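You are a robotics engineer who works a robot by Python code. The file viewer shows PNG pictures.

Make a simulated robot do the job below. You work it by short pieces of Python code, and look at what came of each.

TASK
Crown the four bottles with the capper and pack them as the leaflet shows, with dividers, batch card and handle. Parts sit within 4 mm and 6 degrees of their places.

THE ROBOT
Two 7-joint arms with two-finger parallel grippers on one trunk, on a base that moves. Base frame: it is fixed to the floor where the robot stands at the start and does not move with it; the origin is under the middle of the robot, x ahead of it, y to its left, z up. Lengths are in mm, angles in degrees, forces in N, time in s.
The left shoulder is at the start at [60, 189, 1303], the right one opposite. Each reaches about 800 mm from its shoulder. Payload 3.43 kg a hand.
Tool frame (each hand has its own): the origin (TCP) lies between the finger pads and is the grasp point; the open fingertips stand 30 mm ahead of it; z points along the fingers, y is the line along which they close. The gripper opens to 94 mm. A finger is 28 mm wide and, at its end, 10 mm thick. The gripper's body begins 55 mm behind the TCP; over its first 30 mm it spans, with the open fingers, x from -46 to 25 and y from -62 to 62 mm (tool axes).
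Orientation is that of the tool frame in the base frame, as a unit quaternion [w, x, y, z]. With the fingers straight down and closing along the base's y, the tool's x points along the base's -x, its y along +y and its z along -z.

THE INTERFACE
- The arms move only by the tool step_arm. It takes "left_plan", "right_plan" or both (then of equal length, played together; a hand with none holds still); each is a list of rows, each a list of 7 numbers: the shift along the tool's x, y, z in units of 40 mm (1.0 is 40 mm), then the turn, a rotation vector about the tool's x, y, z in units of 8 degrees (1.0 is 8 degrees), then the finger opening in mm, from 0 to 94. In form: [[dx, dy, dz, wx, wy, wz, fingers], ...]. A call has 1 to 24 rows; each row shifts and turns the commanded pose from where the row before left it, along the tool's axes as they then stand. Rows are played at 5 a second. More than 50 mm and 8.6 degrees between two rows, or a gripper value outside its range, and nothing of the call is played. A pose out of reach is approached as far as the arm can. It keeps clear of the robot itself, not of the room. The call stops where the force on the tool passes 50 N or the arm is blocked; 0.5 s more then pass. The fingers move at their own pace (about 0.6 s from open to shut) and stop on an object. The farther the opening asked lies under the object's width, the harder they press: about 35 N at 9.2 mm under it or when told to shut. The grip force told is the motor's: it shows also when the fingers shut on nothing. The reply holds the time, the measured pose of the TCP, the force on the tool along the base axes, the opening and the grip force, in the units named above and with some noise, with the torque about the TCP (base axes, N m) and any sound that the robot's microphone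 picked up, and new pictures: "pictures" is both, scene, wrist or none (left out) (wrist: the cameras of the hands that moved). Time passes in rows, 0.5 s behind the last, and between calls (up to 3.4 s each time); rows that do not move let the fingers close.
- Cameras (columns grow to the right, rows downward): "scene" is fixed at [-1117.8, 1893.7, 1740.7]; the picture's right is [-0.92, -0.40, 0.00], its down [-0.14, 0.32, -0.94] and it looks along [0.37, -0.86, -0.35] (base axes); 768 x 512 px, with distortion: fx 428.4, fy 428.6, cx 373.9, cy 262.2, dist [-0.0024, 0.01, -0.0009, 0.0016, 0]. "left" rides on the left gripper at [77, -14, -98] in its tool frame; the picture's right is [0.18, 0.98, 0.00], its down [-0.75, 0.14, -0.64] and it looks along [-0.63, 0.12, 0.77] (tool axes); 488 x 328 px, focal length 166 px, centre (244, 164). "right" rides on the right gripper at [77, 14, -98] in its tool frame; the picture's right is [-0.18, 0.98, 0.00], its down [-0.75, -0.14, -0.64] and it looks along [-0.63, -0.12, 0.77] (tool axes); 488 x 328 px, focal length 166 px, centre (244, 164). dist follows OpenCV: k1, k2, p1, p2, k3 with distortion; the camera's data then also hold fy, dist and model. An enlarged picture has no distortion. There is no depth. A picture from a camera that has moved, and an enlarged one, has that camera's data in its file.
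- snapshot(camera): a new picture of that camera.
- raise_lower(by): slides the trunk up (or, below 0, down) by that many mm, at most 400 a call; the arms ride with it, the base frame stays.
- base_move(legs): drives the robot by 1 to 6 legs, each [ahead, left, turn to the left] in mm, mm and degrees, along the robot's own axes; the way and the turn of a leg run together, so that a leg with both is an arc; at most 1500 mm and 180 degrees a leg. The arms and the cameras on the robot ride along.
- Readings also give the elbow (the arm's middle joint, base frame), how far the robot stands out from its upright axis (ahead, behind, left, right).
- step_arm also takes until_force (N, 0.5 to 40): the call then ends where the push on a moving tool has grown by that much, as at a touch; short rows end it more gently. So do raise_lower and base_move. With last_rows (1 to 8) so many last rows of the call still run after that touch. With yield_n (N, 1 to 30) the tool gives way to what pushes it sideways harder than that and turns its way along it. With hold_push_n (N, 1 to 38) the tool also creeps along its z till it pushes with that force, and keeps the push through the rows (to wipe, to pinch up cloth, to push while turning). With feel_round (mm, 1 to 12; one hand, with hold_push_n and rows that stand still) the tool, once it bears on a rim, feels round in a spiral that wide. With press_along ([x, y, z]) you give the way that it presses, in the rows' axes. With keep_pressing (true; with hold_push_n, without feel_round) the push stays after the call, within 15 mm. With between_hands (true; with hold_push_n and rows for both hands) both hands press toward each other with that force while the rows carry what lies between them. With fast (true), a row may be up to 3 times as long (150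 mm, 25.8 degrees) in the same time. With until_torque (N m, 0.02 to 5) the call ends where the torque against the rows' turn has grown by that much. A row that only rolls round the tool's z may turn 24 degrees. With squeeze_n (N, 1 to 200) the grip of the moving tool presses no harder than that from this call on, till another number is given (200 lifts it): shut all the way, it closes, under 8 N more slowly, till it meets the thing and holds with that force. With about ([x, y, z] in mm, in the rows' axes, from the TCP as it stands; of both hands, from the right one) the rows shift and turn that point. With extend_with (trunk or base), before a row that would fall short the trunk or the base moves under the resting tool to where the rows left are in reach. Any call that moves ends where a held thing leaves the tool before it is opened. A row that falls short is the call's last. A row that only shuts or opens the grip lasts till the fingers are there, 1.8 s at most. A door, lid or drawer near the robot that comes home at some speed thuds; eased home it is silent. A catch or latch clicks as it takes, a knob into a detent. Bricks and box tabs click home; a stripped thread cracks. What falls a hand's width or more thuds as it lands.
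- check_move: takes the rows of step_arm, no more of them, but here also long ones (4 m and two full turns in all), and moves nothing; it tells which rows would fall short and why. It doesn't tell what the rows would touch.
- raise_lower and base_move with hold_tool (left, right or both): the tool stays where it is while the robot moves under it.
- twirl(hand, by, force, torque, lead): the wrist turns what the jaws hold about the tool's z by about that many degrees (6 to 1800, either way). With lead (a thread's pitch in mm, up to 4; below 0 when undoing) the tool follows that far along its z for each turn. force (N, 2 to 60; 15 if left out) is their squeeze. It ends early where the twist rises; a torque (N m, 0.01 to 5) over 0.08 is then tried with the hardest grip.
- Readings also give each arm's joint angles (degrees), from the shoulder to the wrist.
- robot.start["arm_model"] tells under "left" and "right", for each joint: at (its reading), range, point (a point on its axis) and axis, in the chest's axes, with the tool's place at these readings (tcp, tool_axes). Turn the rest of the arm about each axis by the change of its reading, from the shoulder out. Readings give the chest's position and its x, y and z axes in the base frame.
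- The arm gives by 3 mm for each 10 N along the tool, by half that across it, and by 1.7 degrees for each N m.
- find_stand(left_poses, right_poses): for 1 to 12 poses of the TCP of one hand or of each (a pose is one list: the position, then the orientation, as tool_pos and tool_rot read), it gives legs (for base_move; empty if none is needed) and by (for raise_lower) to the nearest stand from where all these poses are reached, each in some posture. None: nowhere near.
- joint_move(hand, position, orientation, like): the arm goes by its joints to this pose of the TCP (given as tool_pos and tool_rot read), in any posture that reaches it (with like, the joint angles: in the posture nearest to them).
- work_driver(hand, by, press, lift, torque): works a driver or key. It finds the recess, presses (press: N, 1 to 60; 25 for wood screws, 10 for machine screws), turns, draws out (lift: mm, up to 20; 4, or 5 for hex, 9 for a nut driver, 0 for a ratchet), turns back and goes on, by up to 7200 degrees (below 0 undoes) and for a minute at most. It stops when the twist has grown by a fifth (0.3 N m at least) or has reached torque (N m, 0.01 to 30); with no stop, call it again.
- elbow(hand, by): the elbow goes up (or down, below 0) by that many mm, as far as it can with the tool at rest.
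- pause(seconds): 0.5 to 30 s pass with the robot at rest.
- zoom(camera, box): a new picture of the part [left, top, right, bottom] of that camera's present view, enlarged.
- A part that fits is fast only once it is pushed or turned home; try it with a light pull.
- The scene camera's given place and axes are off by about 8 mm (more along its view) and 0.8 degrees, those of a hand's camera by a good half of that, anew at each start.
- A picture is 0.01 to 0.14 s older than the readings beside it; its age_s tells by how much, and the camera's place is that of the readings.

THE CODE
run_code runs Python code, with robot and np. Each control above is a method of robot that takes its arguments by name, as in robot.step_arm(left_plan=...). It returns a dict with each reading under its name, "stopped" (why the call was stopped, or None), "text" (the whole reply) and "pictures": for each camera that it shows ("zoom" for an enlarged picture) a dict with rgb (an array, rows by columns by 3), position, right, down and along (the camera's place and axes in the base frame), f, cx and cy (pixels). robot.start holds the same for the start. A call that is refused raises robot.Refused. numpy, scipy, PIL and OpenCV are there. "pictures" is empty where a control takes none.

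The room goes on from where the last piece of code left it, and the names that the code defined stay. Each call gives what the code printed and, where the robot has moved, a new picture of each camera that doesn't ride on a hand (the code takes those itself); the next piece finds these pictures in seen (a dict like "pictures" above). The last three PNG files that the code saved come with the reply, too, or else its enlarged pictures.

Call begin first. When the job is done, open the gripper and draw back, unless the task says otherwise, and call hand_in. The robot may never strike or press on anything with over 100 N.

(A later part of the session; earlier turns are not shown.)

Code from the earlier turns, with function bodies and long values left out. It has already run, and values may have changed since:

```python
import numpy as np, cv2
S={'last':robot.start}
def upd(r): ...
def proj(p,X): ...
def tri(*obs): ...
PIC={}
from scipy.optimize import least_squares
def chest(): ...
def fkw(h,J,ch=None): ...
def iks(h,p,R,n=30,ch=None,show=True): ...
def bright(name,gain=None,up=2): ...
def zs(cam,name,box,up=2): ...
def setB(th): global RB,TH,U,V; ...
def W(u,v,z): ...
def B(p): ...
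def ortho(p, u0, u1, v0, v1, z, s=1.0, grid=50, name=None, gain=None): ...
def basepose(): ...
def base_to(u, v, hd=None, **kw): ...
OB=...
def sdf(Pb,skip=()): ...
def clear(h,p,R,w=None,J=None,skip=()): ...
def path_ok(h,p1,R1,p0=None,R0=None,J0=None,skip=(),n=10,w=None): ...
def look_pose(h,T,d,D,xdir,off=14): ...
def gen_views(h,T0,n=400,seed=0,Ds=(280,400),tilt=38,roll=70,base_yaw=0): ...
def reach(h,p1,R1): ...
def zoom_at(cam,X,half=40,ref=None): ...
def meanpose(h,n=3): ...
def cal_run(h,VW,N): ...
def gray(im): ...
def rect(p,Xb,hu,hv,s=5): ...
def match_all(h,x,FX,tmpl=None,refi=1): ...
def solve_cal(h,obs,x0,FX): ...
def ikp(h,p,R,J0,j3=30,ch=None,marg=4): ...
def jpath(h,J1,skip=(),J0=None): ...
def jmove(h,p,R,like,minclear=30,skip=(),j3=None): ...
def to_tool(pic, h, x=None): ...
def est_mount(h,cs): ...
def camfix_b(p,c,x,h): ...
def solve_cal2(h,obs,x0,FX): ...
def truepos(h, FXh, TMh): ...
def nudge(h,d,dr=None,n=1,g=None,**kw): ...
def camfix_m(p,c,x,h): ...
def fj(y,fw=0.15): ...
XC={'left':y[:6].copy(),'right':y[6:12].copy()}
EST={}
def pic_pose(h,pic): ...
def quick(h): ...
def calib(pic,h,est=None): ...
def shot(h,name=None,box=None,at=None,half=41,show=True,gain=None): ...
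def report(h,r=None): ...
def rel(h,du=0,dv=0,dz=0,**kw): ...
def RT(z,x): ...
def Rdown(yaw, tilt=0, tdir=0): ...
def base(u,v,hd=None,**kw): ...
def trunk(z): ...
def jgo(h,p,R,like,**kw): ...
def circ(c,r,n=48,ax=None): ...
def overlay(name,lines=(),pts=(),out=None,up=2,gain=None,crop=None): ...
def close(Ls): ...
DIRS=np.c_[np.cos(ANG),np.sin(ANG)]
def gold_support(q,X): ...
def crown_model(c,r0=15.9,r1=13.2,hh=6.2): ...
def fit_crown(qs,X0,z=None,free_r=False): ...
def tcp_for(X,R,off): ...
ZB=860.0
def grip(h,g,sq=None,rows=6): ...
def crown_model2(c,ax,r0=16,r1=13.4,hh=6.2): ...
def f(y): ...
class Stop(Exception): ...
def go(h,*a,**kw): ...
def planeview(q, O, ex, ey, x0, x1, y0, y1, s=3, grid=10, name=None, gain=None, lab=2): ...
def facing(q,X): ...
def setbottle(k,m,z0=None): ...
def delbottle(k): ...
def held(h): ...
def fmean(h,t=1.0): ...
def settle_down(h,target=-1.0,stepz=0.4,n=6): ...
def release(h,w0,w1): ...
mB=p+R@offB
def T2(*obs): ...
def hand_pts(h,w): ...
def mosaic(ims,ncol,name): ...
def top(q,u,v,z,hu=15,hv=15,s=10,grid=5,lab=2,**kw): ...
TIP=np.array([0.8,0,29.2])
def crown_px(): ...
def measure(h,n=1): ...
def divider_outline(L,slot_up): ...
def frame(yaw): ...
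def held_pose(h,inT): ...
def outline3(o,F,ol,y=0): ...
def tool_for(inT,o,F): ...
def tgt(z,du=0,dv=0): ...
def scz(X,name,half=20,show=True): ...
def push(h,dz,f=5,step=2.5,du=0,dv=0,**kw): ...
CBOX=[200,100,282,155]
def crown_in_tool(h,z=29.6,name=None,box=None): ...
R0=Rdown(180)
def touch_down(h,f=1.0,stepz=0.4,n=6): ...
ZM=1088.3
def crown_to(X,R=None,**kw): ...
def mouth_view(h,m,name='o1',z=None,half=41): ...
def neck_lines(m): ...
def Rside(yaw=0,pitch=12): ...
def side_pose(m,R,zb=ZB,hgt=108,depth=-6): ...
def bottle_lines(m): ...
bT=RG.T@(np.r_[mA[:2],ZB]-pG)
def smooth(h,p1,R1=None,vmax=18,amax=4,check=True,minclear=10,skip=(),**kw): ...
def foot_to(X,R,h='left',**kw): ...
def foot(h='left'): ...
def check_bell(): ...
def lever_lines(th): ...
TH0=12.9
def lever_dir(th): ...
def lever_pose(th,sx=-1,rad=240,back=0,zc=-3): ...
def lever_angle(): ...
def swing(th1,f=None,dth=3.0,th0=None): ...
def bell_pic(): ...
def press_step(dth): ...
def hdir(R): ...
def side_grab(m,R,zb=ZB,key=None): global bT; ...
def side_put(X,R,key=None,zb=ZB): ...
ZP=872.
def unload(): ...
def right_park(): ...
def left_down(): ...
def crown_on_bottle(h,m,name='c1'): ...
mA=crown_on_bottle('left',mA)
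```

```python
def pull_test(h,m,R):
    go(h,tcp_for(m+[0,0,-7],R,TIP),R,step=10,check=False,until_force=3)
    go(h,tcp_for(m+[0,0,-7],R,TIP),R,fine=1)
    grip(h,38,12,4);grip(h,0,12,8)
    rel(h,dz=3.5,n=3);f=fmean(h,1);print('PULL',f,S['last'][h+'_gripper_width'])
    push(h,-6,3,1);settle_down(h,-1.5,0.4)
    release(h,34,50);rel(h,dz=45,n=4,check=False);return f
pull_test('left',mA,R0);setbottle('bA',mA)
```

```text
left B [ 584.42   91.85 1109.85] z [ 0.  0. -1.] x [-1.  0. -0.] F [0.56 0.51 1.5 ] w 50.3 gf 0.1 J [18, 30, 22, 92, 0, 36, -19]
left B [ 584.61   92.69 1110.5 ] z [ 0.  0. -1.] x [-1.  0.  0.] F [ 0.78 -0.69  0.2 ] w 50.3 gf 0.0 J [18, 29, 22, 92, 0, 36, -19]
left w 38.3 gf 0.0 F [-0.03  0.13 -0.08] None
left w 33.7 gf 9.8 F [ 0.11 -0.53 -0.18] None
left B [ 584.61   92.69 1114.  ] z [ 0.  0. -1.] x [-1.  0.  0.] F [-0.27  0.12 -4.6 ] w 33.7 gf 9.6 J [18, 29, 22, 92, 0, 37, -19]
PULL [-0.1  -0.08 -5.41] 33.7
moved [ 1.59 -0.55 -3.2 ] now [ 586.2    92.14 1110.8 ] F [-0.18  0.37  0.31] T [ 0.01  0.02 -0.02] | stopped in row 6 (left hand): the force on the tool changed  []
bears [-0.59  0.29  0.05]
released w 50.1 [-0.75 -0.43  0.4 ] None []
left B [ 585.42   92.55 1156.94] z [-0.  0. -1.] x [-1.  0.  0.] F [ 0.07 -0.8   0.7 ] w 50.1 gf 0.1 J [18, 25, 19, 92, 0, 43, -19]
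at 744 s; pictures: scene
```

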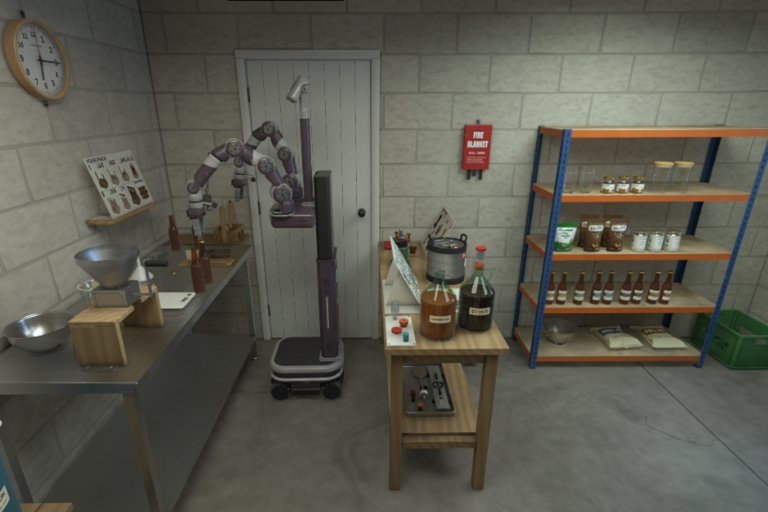

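```python
def base_path_clear(pts):
    p0,_=basepose();cur=B(p0);worst=(1e9,)
    for u,v in pts:
        for t in np.linspace(0,1,12):
            d=W(*( (cur+(np.array([u,v,0])-cur)*t)-B(p0) ))
            for h in ('left','right'):
                p,R=EST[h];H=hand_pts(h,S['last'][h+'_gripper_width']);P=H[:,:3]@R.T+p;rad=H[:,3]
                q=fkw(h,S['last'][h+'_joint angles'])[2];ex=[q[3]+(q[5]-q[3])*s for s in np.linspace(0,1,6)]+[q[2],q[1]]
                P=np.vstack([P,ex])+d;rad=np.r_[rad,[55]*6,[62,85]];dd,nm=sdf(P@RB);dd=dd-rad;i=dd.argmin()
                if dd[i]<worst[0]:worst=(round(dd[i],1),h,nm[i],i)
        cur=np.array([u,v,0.])
    return worst
def drive(*pts,minclear=25):
    w=base_path_clear(pts);print('base path',w)
    if w[0]<minclear: raise RuntimeError('base path too tight')
    for u,v in pts:
        r=base(u,v)
        if r['stopped'] or 'heard' in r['text']: raise Stop(r['text'])
OB['funnel']=(900,1012,-32,85,860,900);OB['funnel2']=(930,985,0,55,900,1010);OB['cups']=(915,1060,150,470,860,1030);OB['funneltab']=(945,975,80,105,860,875)
go('right',W(470,-440,1190),Rdown(180,3,0))
go('left',W(540,60,1190),R0)
drive((135,-50),(275,-50))
K1=W(863.8,107.7,860)
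for p in (tcp_for(K1+[0,0,60],R0,TIP),tcp_for(K1,R0,TIP),tcp_for(W(860,108,1130),R0,TIP)):
    J,e,ea=ikp('left',p,R0,S['last']['left_joint angles'],10);print(np.round(J),e,ea,clear('left',p,R0,44,J))
```

```text
right B [ 473.36 -439.29 1188.17] z [ 0.05  0.   -1.  ] x [-1.    0.   -0.05] F [ 0.9  -0.19  0.2 ] w 61.8 gf 0.1 J [5, 4, 14, 130, 1, 29, -5]
left B [ 542.69   61.3  1185.82] z [-0. -0. -1.] x [-1.  0.  0.] F [-0.47 -0.55 -0.3 ] w 50.1 gf 0.1 J [16, 14, 21, 103, 0, 42, -16]
base path (np.float64(50.5), 'right', 'caphead', np.int64(36))
base [135.33 -44.8    0.  ] 25.1 None
base [276.57 -53.16   0.  ] 25.0 None
[-4. 76. 10. 48.  0. 46.  3.] 0.0 0.0 (15.5, 'cups', np.int64(70))
[-4. 89. 10. 34.  0. 47.  3.] 0.0 0.0 (-0.8, 'bench', np.int64(0))
[ -4.  56. -12.  82.   0.  51.   3.] 12.9 3.4 (109.6, 'cups', np.int64(18))
at 750 s; pictures: scene
```

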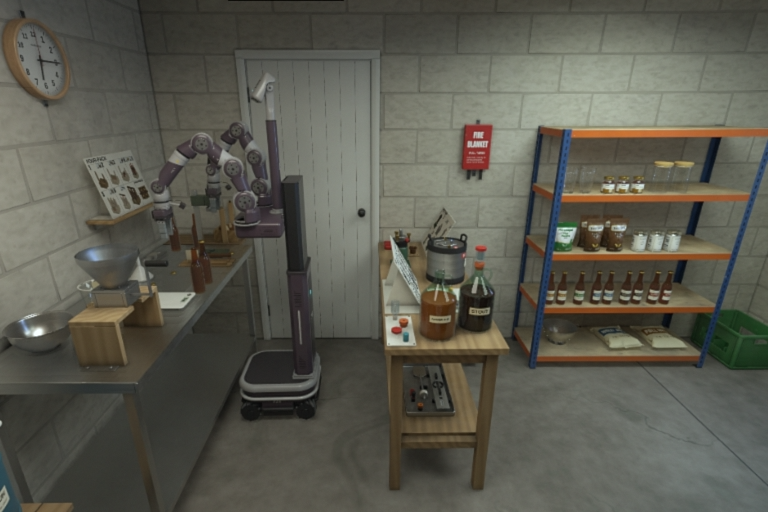

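```python
def pick_crown(K,h='left',R=None):
    R=R0 if R is None else R
    go(h,tcp_for(K+[0,0,60],R,TIP),R,g=50,step=25,minclear=5)
    measure(h);shot(h,'c1',at=K,show=False);K=fit_crown([PIC['c1']],K,z=ZB)
    overlay('c1',[close(circ(K,16)),close(circ(K+[0,0,6.2],13.4))],out='c2')
    go(h,tcp_for(K+[0,0,10],R,TIP),R,g=44,fine=1,step=15,minclear=0)
    push(h,-14,3,2)
    c=crown_in_tool(h,29.2)
    assert abs(c[0]-0.8)<4 and abs(c[1])<2.5
    touch_down(h,0.8)
    grip(h,35,6,4);r=grip(h,0,6,8)
    assert 32.5<r[h+'_gripper_width']<34.5
    rel(h,dz=7,n=3);c1=crown_in_tool(h,29.3);upd(robot.pause(seconds=3));c2=crown_in_tool(h,29.3,'c1')
    assert np.linalg.norm(c1-c2)<0.5
    return c2
go('left',W(770,108,1100),R0)
cT=pick_crown(K1)
```

```text
left B [ 772.54  106.1  1101.94] z [-0. -0. -1.] x [-1.  0.  0.] F [0.16 0.59 0.1 ] w 50.1 gf 0.0 J [-4, 35, 21, 85, 0, 39, 4]
left B [860.68 107.4  947.22] z [-0. -0. -1.] x [-1. -0.  0.] F [ 0.41 -0.3  -0.7 ] w 50.1 gf 0.0 J [-4, 75, 12, 49, 0, 45, 3]
crown [863.08 108.59 860.  ] r 15.9 rms 0.16
left B [863.88 108.59 899.2 ] z [ 0.  0. -1.] x [-1.  0.  0.] F [ 0.41 -0.3  -1.2 ] w 44.1 gf 0.1 J [-4, 86, 8, 40, 0, 45, 3]
moved [ 0.25  0.16 -8.64] now [864.13 108.75 890.56] F [-0.1  -0.07  0.4 ] T [-0.02  0.01  0.03] | stopped in row 6 (left hand): the force on the tool changed  []
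crown in tool [ 1.12 -0.83 29.2 ] rms 0.07
pressing [-0.61  0.04  3.19] 2
left w 34.8 gf 0.1 F [-0.59  0.72  3.02] None
left w 33.5 gf 5.7 F [-0.83  0.25  3.3 ] None
left B [864.13 108.75 896.76] z [ 0. -0. -1.] x [-1.  0. -0.] F [0.11 0.72 1.  ] w 33.5 gf 5.2 J [-4, 87, 8, 39, 0, 46, 3]
crown in tool [ 0.3  -0.18 29.3 ] rms 0.13
crown in tool [ 0.3  -0.18 29.3 ] rms 0.13
at 770 s; pictures: scene, c2.png, c1.png
```

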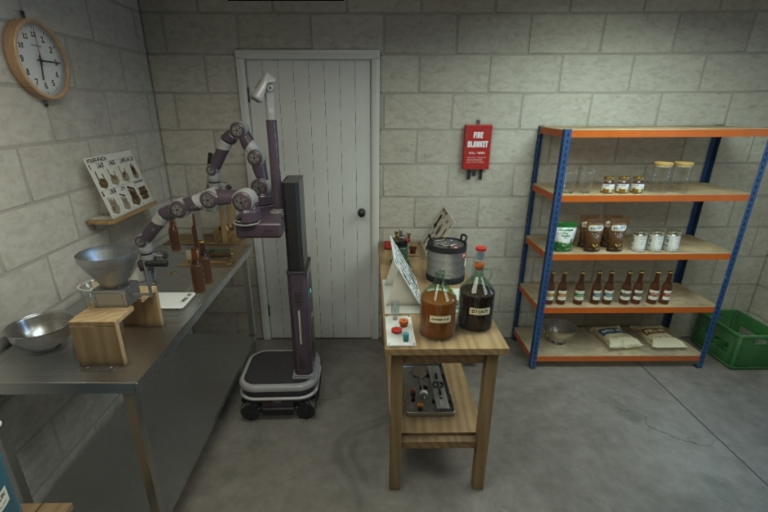

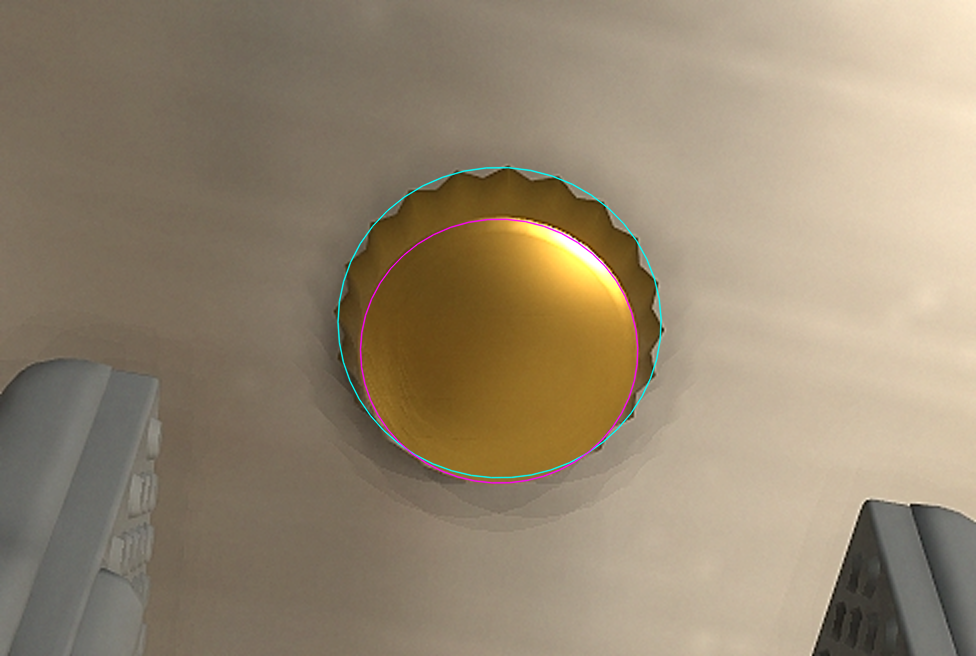

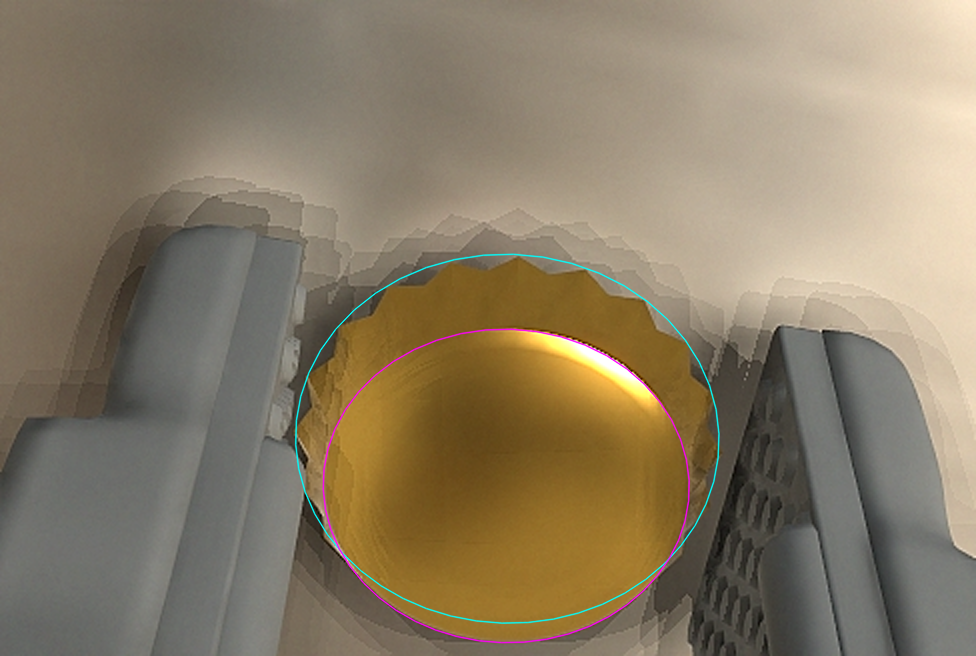

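```python
go('left',EST['left'][0]+W(-15,0,80),step=20,minclear=-5)
crown_to(W(740,170,1115),step=22)
crown_to(mB+W(28,0,20),step=20,fine=1,minclear=0)
mouth_view('left',mB);print(B(mB));cT=(cT+crown_in_tool('left',29.3))/2
```

```text
left B [849.68 109.02 976.75] z [ 0.  0. -1.] x [-1.  0. -0.] F [-0.61 -0.6   0.4 ] w 33.5 gf 5.3 J [-4, 66, 15, 56, 0, 43, 3]
left B [ 740.19  169.78 1147.  ] z [ 0.  0. -1.] x [-1.  0. -0.] F [-0.47 -0.55  0.3 ] w 33.5 gf 5.4 J [4, 24, 22, 92, 0, 41, -5]
left B [ 613.29  206.9  1137.5 ] z [ 0.  0. -1.] x [-1.  0.  0.] F [-0.48 -0.33  0.3 ] w 33.5 gf 5.1 J [13, 5, 32, 117, 0, 26, -14]
[ 584.99  206.72 1088.2 ]
crown in tool [ 0.36 -0.15 29.3 ] rms 0.06
at 778 s; pictures: scene, o1.png
```

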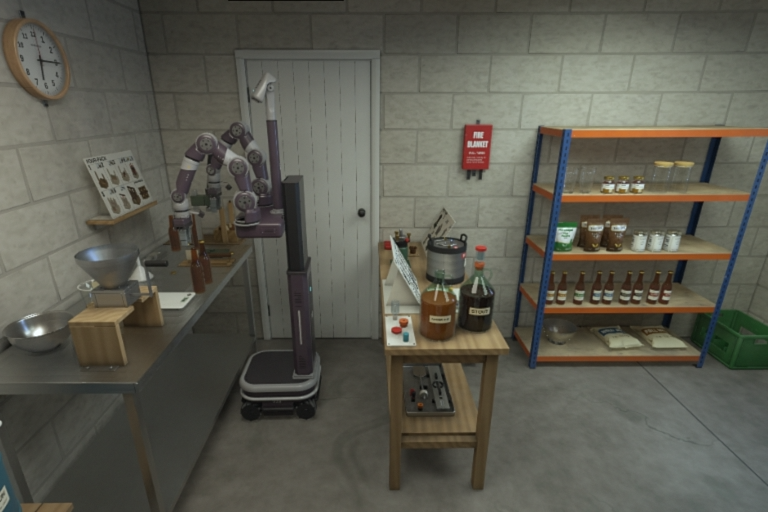

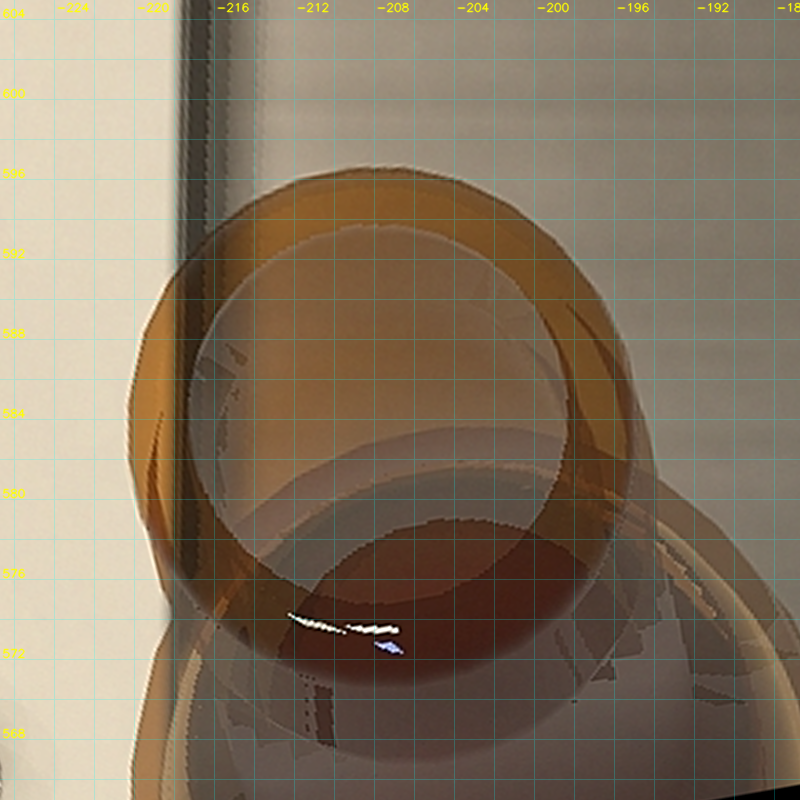

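```python
import inspect
mB=W(584.25,207.8,1088.3);print(ZM)
m=mB+W(-0.9,0,0)
crown_to(m+[0,0,14],check=False,step=10)
crown_to(m+[0,0,4],check=False,step=5,fine=1)
p,R=measure('left');print(B(p+R@cT)-B(mB))
push('left',-12,2.5,1.0)
p,R=measure('left');print(B(p+R@cT)-B(mB))
crown_in_tool('left',29.3,'c1')
```

```text
1088.3
left B [ 582.18  208.04 1131.35] z [ 0. -0. -1.] x [-1.   -0.01 -0.  ] F [-0.5   0.12 -0.8 ] w 33.5 gf 5.5 J [15, 2, 34, 122, 0, 22, -16]
left B [ 583.68  207.97 1121.6 ] z [ 0.  0. -1.] x [-1.  0.  0.] F [-0.6   0.61 -1.2 ] w 33.5 gf 5.2 J [15, 3, 35, 122, 0, 21, -16]
[-1.19 -0.97  2.96]
moved [-0.22  0.29 -6.25] now [ 583.19  207.32 1114.31] F [ 0.01 -0.07 -0.1 ] T [0.   0.03 0.03] | stopped in row 8 (left hand): the force on the tool changed  []
[-1.9  -0.87 -3.52]
crown in tool [ 3.55 -0.57 29.3 ] rms 1.98
at 784 s; pictures: scene, c1.png
```

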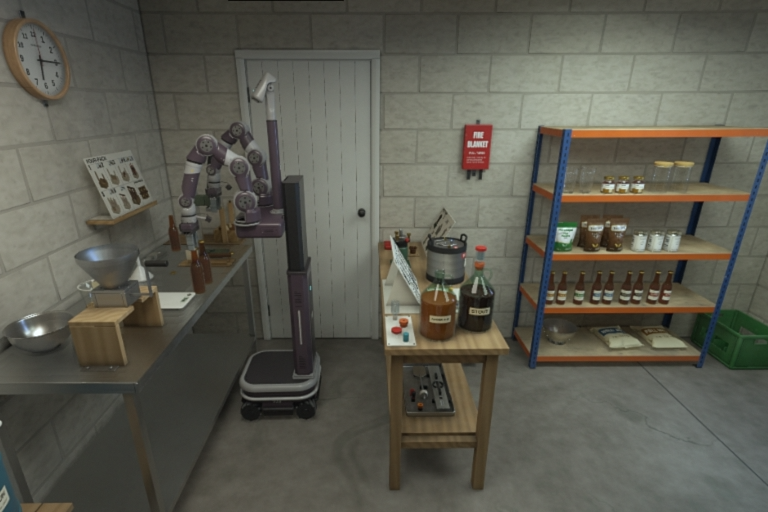

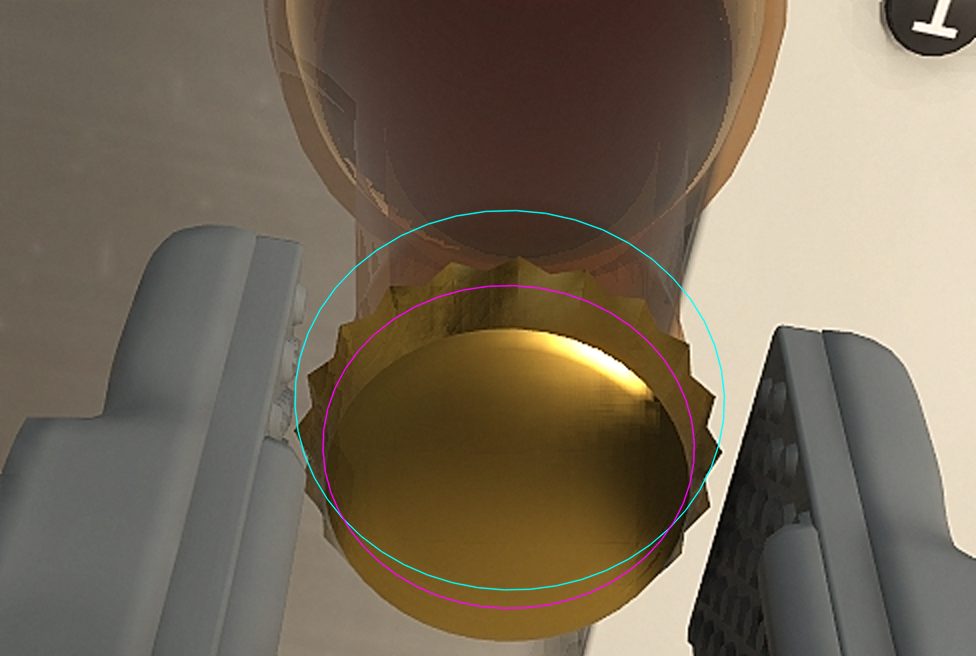

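```python
q=shot('left','c1',box=CBOX,show=False);qt=to_tool(q,'left',XC['left']);ax=np.array([0,0,-1.]);c=cT
overlay(qt,[close(circ(c,16,ax=ax)),close(circ(c+6.2*ax,13.4,ax=ax))],out='c1')
print(fmean('left'),S['last']['left_gripper_width'])
scz(mB,'c3',12)
```

```text
[0.17 0.97 1.67] 33.5
at 785 s; pictures: scene, c1.png, c3.png
```

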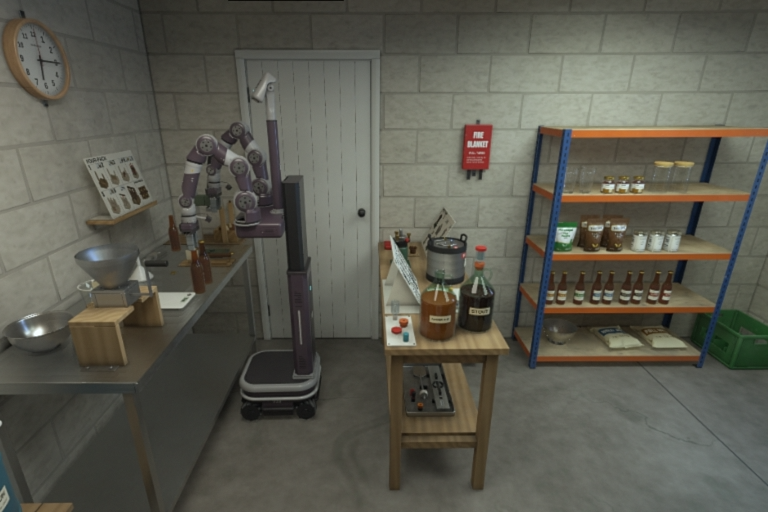

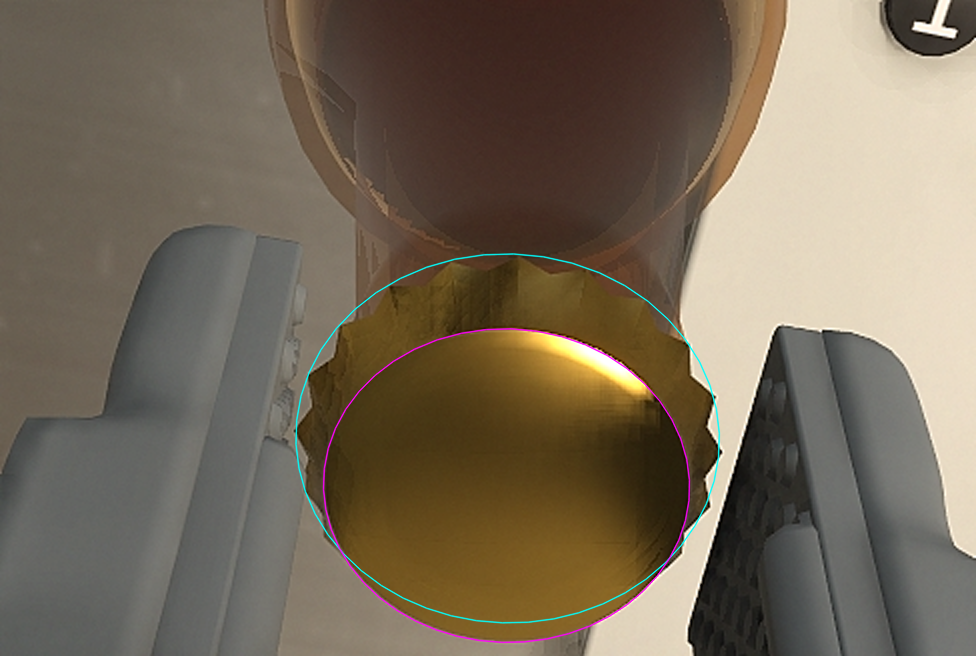

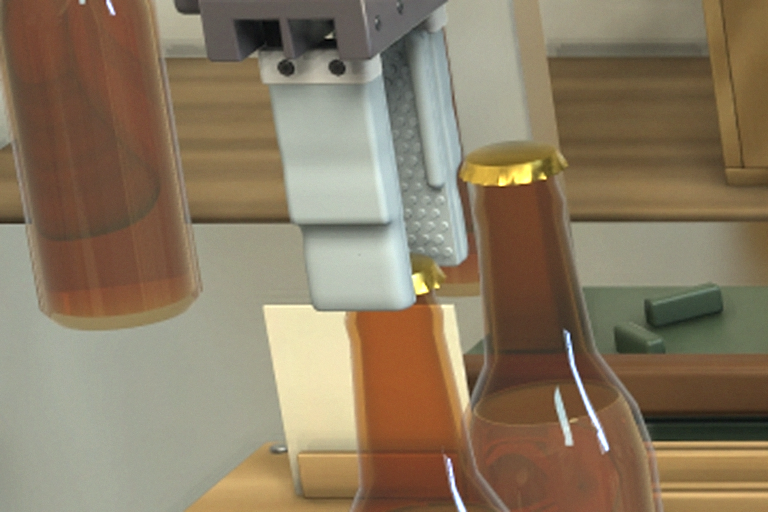

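```python
release('left',34,48)
rel('left',dz=25,n=4,check=False)
c=crown_on_bottle('left',mB,'c1')
scz(mB,'c3',10)
```

```text
released w 48.1 [-0.24  0.44 -0.3 ] None []
left B [ 582.69  207.13 1139.08] z [-0. -0. -1.] x [-1.  0.  0.] F [ 0.43  0.46 -0.7 ] w 48.1 gf 0.1 J [15, 1, 33, 122, 0, 24, -16]
crown at [ 583.67  208.01 1083.8 ] med res 0.15
at 789 s; pictures: scene, c1.png, c3.png
```

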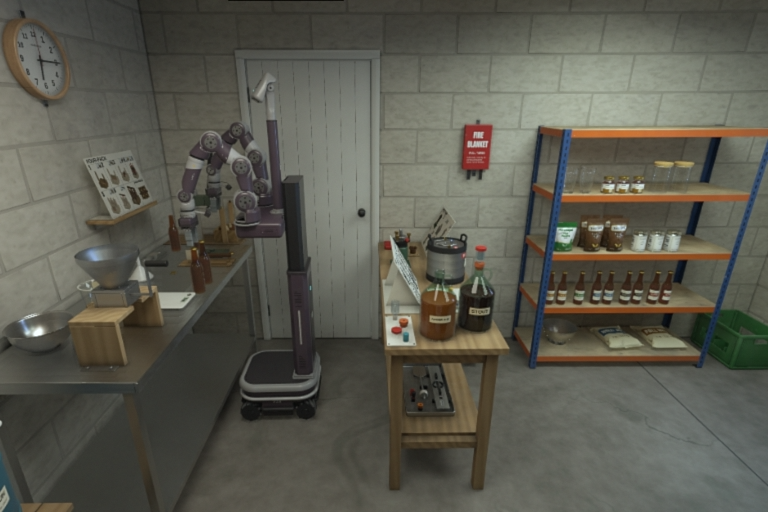

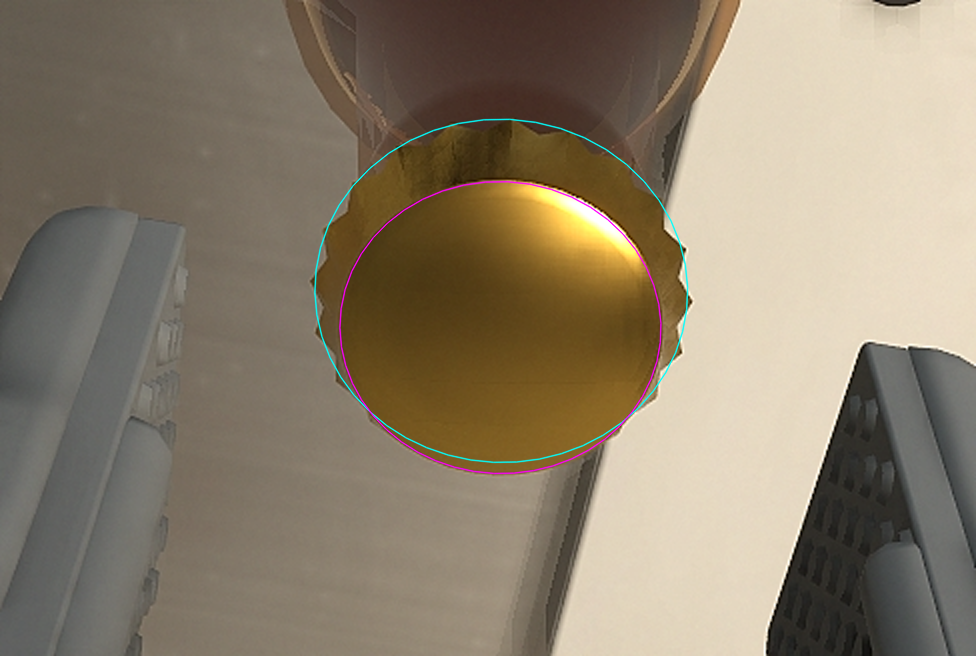

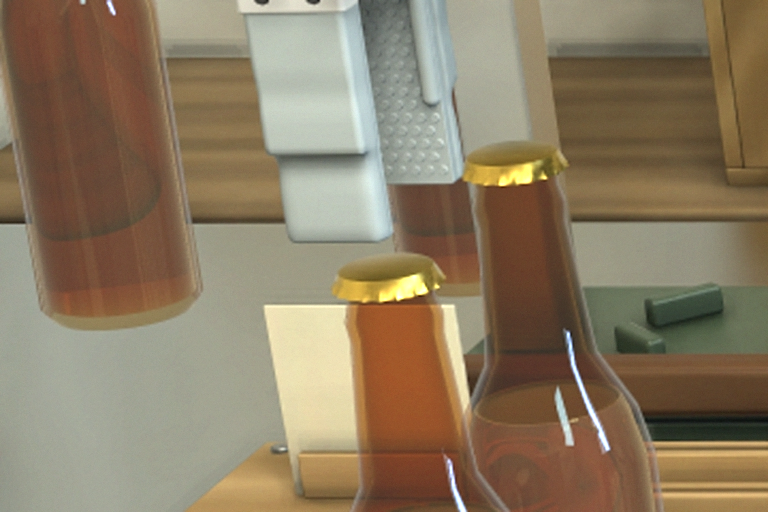

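```python
mB=W(583.9,207.9,1088.3);setbottle('bB',mB)
rel('left',dz=60,n=4,check=False)
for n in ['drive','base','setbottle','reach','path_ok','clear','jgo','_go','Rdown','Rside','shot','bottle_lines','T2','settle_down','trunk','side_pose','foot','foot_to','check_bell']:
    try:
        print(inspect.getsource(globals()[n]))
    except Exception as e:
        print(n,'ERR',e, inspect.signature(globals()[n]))
for k,v in OB.items(): print(k,v)
import types
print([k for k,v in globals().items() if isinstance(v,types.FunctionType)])
```

```text
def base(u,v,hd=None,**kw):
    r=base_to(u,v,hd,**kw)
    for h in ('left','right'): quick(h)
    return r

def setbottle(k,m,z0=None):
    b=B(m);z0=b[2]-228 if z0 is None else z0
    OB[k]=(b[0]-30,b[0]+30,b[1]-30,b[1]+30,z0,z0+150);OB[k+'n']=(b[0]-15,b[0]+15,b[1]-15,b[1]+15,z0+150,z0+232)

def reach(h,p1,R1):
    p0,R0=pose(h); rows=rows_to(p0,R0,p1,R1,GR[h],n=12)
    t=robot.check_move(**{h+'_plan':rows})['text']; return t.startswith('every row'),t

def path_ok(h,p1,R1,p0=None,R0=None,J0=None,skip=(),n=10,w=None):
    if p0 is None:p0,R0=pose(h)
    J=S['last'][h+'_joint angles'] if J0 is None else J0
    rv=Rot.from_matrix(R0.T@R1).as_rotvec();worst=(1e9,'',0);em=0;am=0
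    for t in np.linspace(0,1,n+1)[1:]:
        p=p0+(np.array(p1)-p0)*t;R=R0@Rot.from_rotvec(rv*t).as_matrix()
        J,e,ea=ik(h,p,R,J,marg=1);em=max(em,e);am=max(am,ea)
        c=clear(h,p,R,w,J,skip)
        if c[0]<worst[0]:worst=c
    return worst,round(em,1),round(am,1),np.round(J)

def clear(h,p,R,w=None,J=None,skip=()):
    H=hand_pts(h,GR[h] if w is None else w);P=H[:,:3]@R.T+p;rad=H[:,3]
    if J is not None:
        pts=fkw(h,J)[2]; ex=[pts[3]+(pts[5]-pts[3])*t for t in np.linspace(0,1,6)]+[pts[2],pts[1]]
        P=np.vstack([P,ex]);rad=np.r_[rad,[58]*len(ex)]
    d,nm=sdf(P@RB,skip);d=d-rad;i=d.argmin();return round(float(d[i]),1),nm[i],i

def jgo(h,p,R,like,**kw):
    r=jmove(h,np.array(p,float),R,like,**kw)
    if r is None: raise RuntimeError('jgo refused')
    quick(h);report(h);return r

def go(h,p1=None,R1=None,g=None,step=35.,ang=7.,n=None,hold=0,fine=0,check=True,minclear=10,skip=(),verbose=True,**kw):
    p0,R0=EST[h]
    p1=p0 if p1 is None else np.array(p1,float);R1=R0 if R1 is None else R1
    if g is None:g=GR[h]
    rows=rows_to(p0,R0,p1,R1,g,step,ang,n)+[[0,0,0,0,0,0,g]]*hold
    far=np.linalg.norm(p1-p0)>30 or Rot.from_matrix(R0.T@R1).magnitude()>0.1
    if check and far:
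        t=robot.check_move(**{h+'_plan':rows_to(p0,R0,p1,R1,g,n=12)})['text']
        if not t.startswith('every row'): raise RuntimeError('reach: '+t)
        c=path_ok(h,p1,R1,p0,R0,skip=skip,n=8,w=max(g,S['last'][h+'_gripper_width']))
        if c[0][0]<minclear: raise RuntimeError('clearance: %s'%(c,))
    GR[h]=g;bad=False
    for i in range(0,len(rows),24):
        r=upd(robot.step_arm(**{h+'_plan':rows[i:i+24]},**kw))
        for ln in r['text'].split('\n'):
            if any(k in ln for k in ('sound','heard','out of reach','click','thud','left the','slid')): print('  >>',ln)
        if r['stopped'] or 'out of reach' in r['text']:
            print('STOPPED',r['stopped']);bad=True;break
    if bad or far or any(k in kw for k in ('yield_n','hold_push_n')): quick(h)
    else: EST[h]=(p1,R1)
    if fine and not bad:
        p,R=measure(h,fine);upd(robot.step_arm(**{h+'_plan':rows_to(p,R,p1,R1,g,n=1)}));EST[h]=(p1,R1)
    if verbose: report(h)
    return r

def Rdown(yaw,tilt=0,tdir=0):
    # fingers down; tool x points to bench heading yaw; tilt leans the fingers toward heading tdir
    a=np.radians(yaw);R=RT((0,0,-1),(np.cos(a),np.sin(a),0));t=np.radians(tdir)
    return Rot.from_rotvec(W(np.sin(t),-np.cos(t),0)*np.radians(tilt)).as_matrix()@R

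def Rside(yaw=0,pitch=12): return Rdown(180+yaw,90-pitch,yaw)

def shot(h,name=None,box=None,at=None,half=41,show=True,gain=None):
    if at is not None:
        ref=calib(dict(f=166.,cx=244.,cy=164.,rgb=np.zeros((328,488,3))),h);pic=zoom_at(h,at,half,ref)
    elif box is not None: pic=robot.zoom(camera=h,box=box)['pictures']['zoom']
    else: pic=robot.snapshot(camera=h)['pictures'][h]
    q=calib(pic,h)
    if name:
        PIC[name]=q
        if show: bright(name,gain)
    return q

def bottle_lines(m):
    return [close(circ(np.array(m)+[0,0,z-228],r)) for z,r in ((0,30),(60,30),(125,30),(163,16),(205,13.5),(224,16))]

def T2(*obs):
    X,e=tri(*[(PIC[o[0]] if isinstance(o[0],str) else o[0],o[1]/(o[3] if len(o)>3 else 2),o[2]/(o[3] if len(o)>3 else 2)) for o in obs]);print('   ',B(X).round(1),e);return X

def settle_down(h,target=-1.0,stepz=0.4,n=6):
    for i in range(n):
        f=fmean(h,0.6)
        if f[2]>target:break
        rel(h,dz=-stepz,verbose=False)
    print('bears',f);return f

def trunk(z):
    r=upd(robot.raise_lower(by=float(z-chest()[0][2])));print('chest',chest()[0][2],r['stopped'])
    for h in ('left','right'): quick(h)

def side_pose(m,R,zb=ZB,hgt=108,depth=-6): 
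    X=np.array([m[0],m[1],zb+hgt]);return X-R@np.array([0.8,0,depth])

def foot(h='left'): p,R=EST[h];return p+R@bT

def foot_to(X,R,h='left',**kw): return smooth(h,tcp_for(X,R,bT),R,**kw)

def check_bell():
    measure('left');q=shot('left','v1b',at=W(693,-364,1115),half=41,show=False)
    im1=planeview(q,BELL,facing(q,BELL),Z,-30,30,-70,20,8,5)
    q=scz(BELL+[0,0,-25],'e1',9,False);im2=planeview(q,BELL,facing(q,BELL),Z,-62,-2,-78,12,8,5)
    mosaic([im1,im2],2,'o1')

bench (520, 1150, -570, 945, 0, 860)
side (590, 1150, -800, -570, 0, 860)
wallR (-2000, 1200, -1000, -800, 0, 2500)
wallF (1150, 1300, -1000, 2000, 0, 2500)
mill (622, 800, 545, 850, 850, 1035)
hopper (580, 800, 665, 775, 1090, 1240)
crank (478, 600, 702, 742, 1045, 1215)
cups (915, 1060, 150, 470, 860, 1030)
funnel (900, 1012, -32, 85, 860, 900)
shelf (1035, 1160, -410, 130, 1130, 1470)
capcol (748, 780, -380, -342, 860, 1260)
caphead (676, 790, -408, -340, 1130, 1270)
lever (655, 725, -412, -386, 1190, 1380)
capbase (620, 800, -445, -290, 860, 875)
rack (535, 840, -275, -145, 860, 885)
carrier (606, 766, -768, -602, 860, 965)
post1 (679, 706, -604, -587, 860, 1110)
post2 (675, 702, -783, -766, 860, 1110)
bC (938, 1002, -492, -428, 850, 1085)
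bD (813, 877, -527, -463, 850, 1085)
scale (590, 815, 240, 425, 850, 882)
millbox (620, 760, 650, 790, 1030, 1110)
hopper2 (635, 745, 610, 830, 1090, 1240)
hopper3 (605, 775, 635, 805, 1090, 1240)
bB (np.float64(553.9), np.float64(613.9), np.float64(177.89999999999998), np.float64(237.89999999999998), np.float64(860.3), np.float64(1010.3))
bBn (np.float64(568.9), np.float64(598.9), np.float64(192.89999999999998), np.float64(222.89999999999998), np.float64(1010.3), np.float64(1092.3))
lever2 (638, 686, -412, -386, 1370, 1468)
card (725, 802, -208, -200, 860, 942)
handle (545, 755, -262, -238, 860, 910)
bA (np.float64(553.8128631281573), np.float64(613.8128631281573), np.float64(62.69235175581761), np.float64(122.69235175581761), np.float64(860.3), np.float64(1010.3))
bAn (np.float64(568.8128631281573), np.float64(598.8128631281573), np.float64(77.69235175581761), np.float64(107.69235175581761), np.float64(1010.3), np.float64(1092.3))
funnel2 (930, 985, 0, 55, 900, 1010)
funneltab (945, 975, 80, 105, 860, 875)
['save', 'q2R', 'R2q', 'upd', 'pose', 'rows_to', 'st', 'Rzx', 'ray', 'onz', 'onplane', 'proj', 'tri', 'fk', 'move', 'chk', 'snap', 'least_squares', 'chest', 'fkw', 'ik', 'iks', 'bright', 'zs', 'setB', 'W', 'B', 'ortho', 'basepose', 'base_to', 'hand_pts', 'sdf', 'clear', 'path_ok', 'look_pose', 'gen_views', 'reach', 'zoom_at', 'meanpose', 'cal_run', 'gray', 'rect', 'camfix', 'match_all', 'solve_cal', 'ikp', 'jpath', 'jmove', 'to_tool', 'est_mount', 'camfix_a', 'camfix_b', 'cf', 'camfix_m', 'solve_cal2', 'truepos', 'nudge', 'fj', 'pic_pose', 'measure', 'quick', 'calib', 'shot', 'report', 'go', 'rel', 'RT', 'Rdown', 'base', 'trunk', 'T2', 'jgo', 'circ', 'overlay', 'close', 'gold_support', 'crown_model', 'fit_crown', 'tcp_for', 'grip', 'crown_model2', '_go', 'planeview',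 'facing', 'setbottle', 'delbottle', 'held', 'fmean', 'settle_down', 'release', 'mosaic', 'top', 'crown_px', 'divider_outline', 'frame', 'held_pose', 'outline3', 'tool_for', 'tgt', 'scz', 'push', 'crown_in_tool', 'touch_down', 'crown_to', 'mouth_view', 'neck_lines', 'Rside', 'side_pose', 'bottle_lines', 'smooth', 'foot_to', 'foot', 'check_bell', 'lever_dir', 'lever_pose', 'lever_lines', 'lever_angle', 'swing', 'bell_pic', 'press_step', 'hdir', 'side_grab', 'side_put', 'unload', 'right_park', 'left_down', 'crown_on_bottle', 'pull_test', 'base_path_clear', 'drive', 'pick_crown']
at 790 s; pictures: scene
```

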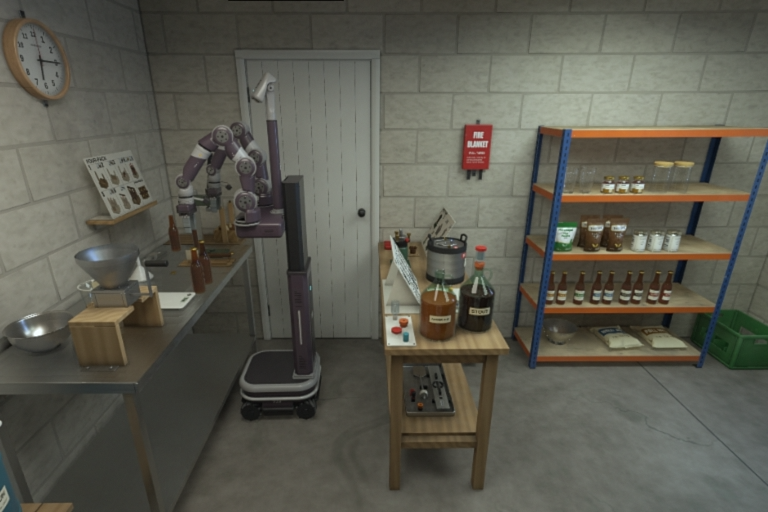

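```python
for h in ('left','right'): quick(h);report(h)
print(basepose(), chest()[0])
bright('v1')
```

```text
(*pts, minclear=25)
left B [ 581.75  206.16 1202.18] z [-0.  0. -1.] x [-1.  0.  0.] F [-0.45 -0.02  0.5 ] w 48.1 gf 0.1 J [15, -6, 25, 123, 0, 38, -16]
right B [ 611.41 -260.58 1188.96] z [ 0.05  0.   -1.  ] x [-1.   -0.   -0.05] F [-0.51  0.56 -0.7 ] w 61.8 gf 0.1 J [5, 4, 14, 130, 1, 29, -5]
(array([273.4,  66.8,   0. ]), 25.0) [ 270.7   67.2 1304. ]
at 790 s; pictures: v1.png
```

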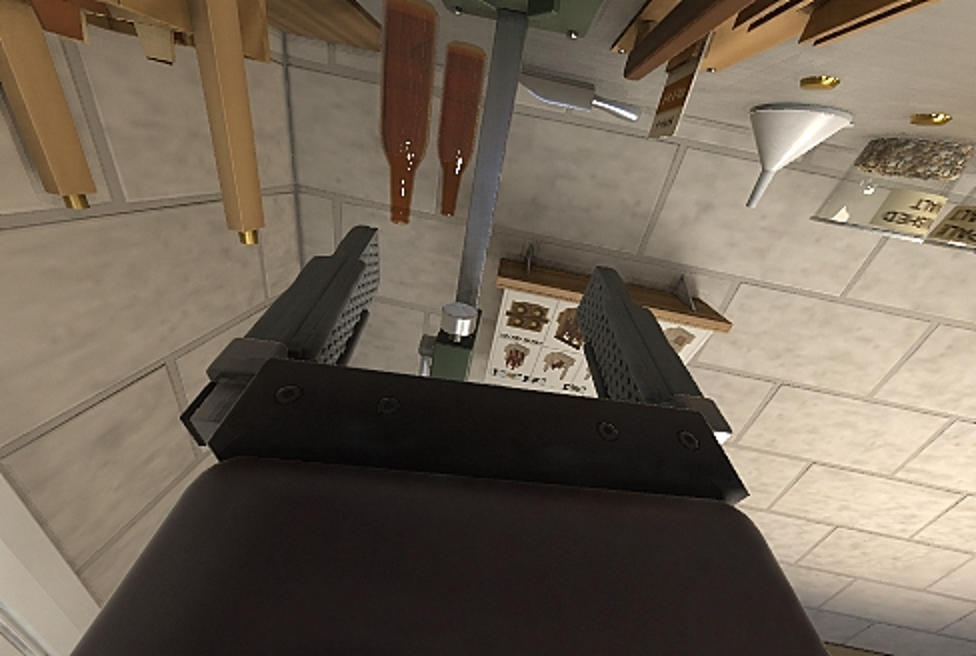

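```python
c0=chest();bp=basepose()[0]
def ch_at(u,v,z=None):
    d=W(u,v,0)-bp;p=c0[0]+d
    if z: p=np.r_[p[:2],z]
    return (p,)+tuple(c0[1:])
def clr(h,p,R,J,ch,w,skip=()):
    H=hand_pts(h,w);P=H[:,:3]@R.T+p;rad=H[:,3]
    pts=fkw(h,J,ch)[2]; ex=[pts[3]+(pts[5]-pts[3])*t for t in np.linspace(0,1,6)]+[pts[2],pts[1]]
    P=np.vstack([P,ex]);rad=np.r_[rad,[58]*len(ex)]
    d,nm=sdf(P@RB,skip);d=d-rad;i=d.argmin();return round(float(d[i]),1),nm[i],i
for (mu,mv,key) in ((845,-495,'bD'),(970,-460,'bC')):
  for bu,bv in ((200,-310),(240,-350),(265,-400),(265,-450)):
    ch=ch_at(bu,bv)
    for yaw in (0,10):
        R=Rdown(180+yaw,40,yaw);p=W(mu,mv,1088-33)
        J,e,ea=ikp('right',p,R,[30,5,10,80,0,30,0],j3=10,ch=ch)
        print(key,bu,bv,yaw,np.round(J),e,ea,clr('right',p,R,J,ch,60,skip=('bD','bC')))
```

```text
bD 200 -310 0 [  0.  55.  10.  85.   1. -10.  -1.] 0.0 0.0 (25.0, 'lever', np.int64(82))
bD 200 -310 10 [   3.   56.   10.   84.  138.   12. -148.] 0.0 0.0 (45.2, 'caphead', np.int64(61))
bD 240 -350 0 [ -5.  52.  10.  96.  13. -18.  -8.] 0.0 0.0 (25.0, 'lever', np.int64(82))
bD 240 -350 10 [ -2.  52.  10.  96. -16. -18.   9.] 0.0 0.0 (45.2, 'caphead', np.int64(61))
bD 265 -400 0 [-13.  50.  10. 100.  24. -21. -12.] 0.0 0.0 (25.0, 'lever', np.int64(82))
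bD 265 -400 10 [-10.  50.  10. 101.   0. -21.  -0.] 0.0 0.0 (45.2, 'caphead', np.int64(61))
bD 265 -450 0 [-20.  51.  10.  96.  40. -20. -22.] 0.0 0.0 (25.0, 'lever', np.int64(82))
bD 265 -450 10 [-16.  51.  10.  98.  14. -19.  -8.] 0.0 0.0 (45.2, 'caphead', np.int64(61))
bC 200 -310 0 [-3. 87. 10. 11. -4. 33.  7.] 0.0 0.0 (-2.7, 'lever', np.int64(80))
bC 200 -310 10 [ -1.  89.   8.  10.  10.  34. -15.] 0.0 0.0 (16.0, 'lever', np.int64(80))
bC 240 -350 0 [ -8.  70.  10.  49. -24.  13.  30.] 0.0 0.0 (0.7, 'caphead', np.int64(81))
bC 240 -350 10 [ -5.  70.  10.  49.  13.  12. -16.] 0.0 0.0 (21.7, 'caphead', np.int64(81))
bC 265 -400 0 [ -13.   67.   10.   56.  131.  -12. -121.] 0.0 0.0 (5.0, 'caphead', np.int64(81))
bC 265 -400 10 [-11.  66.  10.  58.  -9.   6.  10.] 0.0 0.0 (25.9, 'caphead', np.int64(81))
bC 265 -450 0 [ -18.   70.   10.   49.  136.  -18. -123.] 0.0 0.0 (9.4, 'caphead', np.int64(81))
bC 265 -450 10 [ -16.   69.   10.   52.  156.  -11. -152.] 0.0 0.0 (30.3, 'caphead', np.int64(81))
at 790 s; pictures: none, as the robot has not moved
```

```python
print(base_path_clear([(170,-53),(170,-370),(255,-370)]))
drive((170,-53),(170,-370),(255,-370))
for h in ('left','right'): quick(h);report(h)
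print(B(basepose()[0]),basepose()[1])
```

```text
(np.float64(54.8), 'right', 'caphead', np.int64(36))
base path (np.float64(54.8), 'right', 'caphead', np.int64(36))
base [168.45 -54.14   0.  ] 25.1 None
base [ 171.51 -362.39    0.  ] 25.3 None
base [ 251.92 -370.06    0.  ] 25.0 None
left B [ 560.85 -115.5  1201.88] z [-0. -0. -1.] x [-1.    0.01  0.  ] F [ 0.14 -0.17 -0.2 ] w 48.1 gf 0.0 J [15, -6, 25, 123, 0, 38, -16]
right B [ 588.94 -581.64 1188.09] z [ 0.05  0.   -1.  ] x [-1.   -0.   -0.05] F [0.67 0.02 0.8 ] w 61.8 gf 0.1 J [5, 4, 14, 130, 1, 29, -5]
[ 251.92 -370.06    0.  ] 25.0
at 796 s; pictures: scene
```

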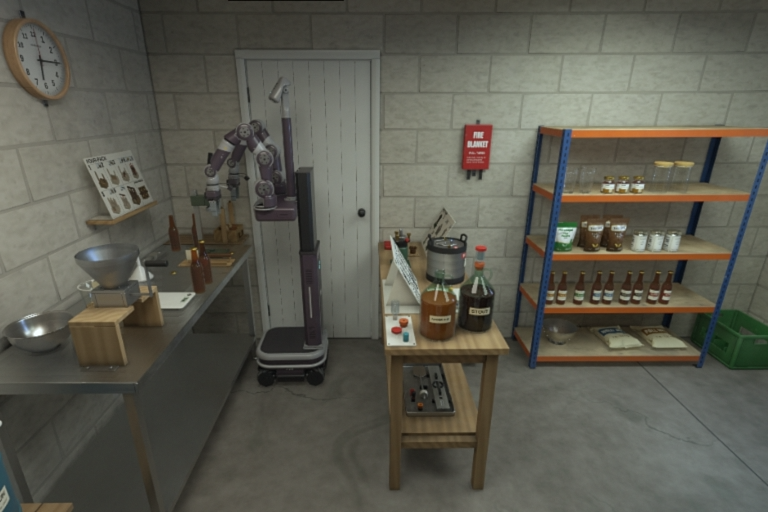

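```python
Rr=Rdown(180,10,0)
go('right',W(680,-520,1200),Rr)
measure('right');shot('right','d1',at=W(900,-480,1040),half=60)
go('right',W(800,-530,1180),Rr)
measure('right');shot('right','d2',at=W(900,-480,1060),half=90)
```

```text
right B [ 679.26 -519.07 1197.56] z [ 0.17 -0.   -0.99] x [-0.99 -0.   -0.17] F [-1.06 -0.39  0.6 ] w 61.8 gf 0.0 J [-7, 14, 11, 116, -3, 30, 10]
right B [ 801.79 -530.09 1179.63] z [ 0.17 -0.   -0.99] x [-0.99 -0.   -0.17] F [-0.69  0.65 -1.1 ] w 61.8 gf 0.1 J [-4, 35, 6, 88, -1, 40, 5]
at 800 s; pictures: scene, d1.png, d2.png
```

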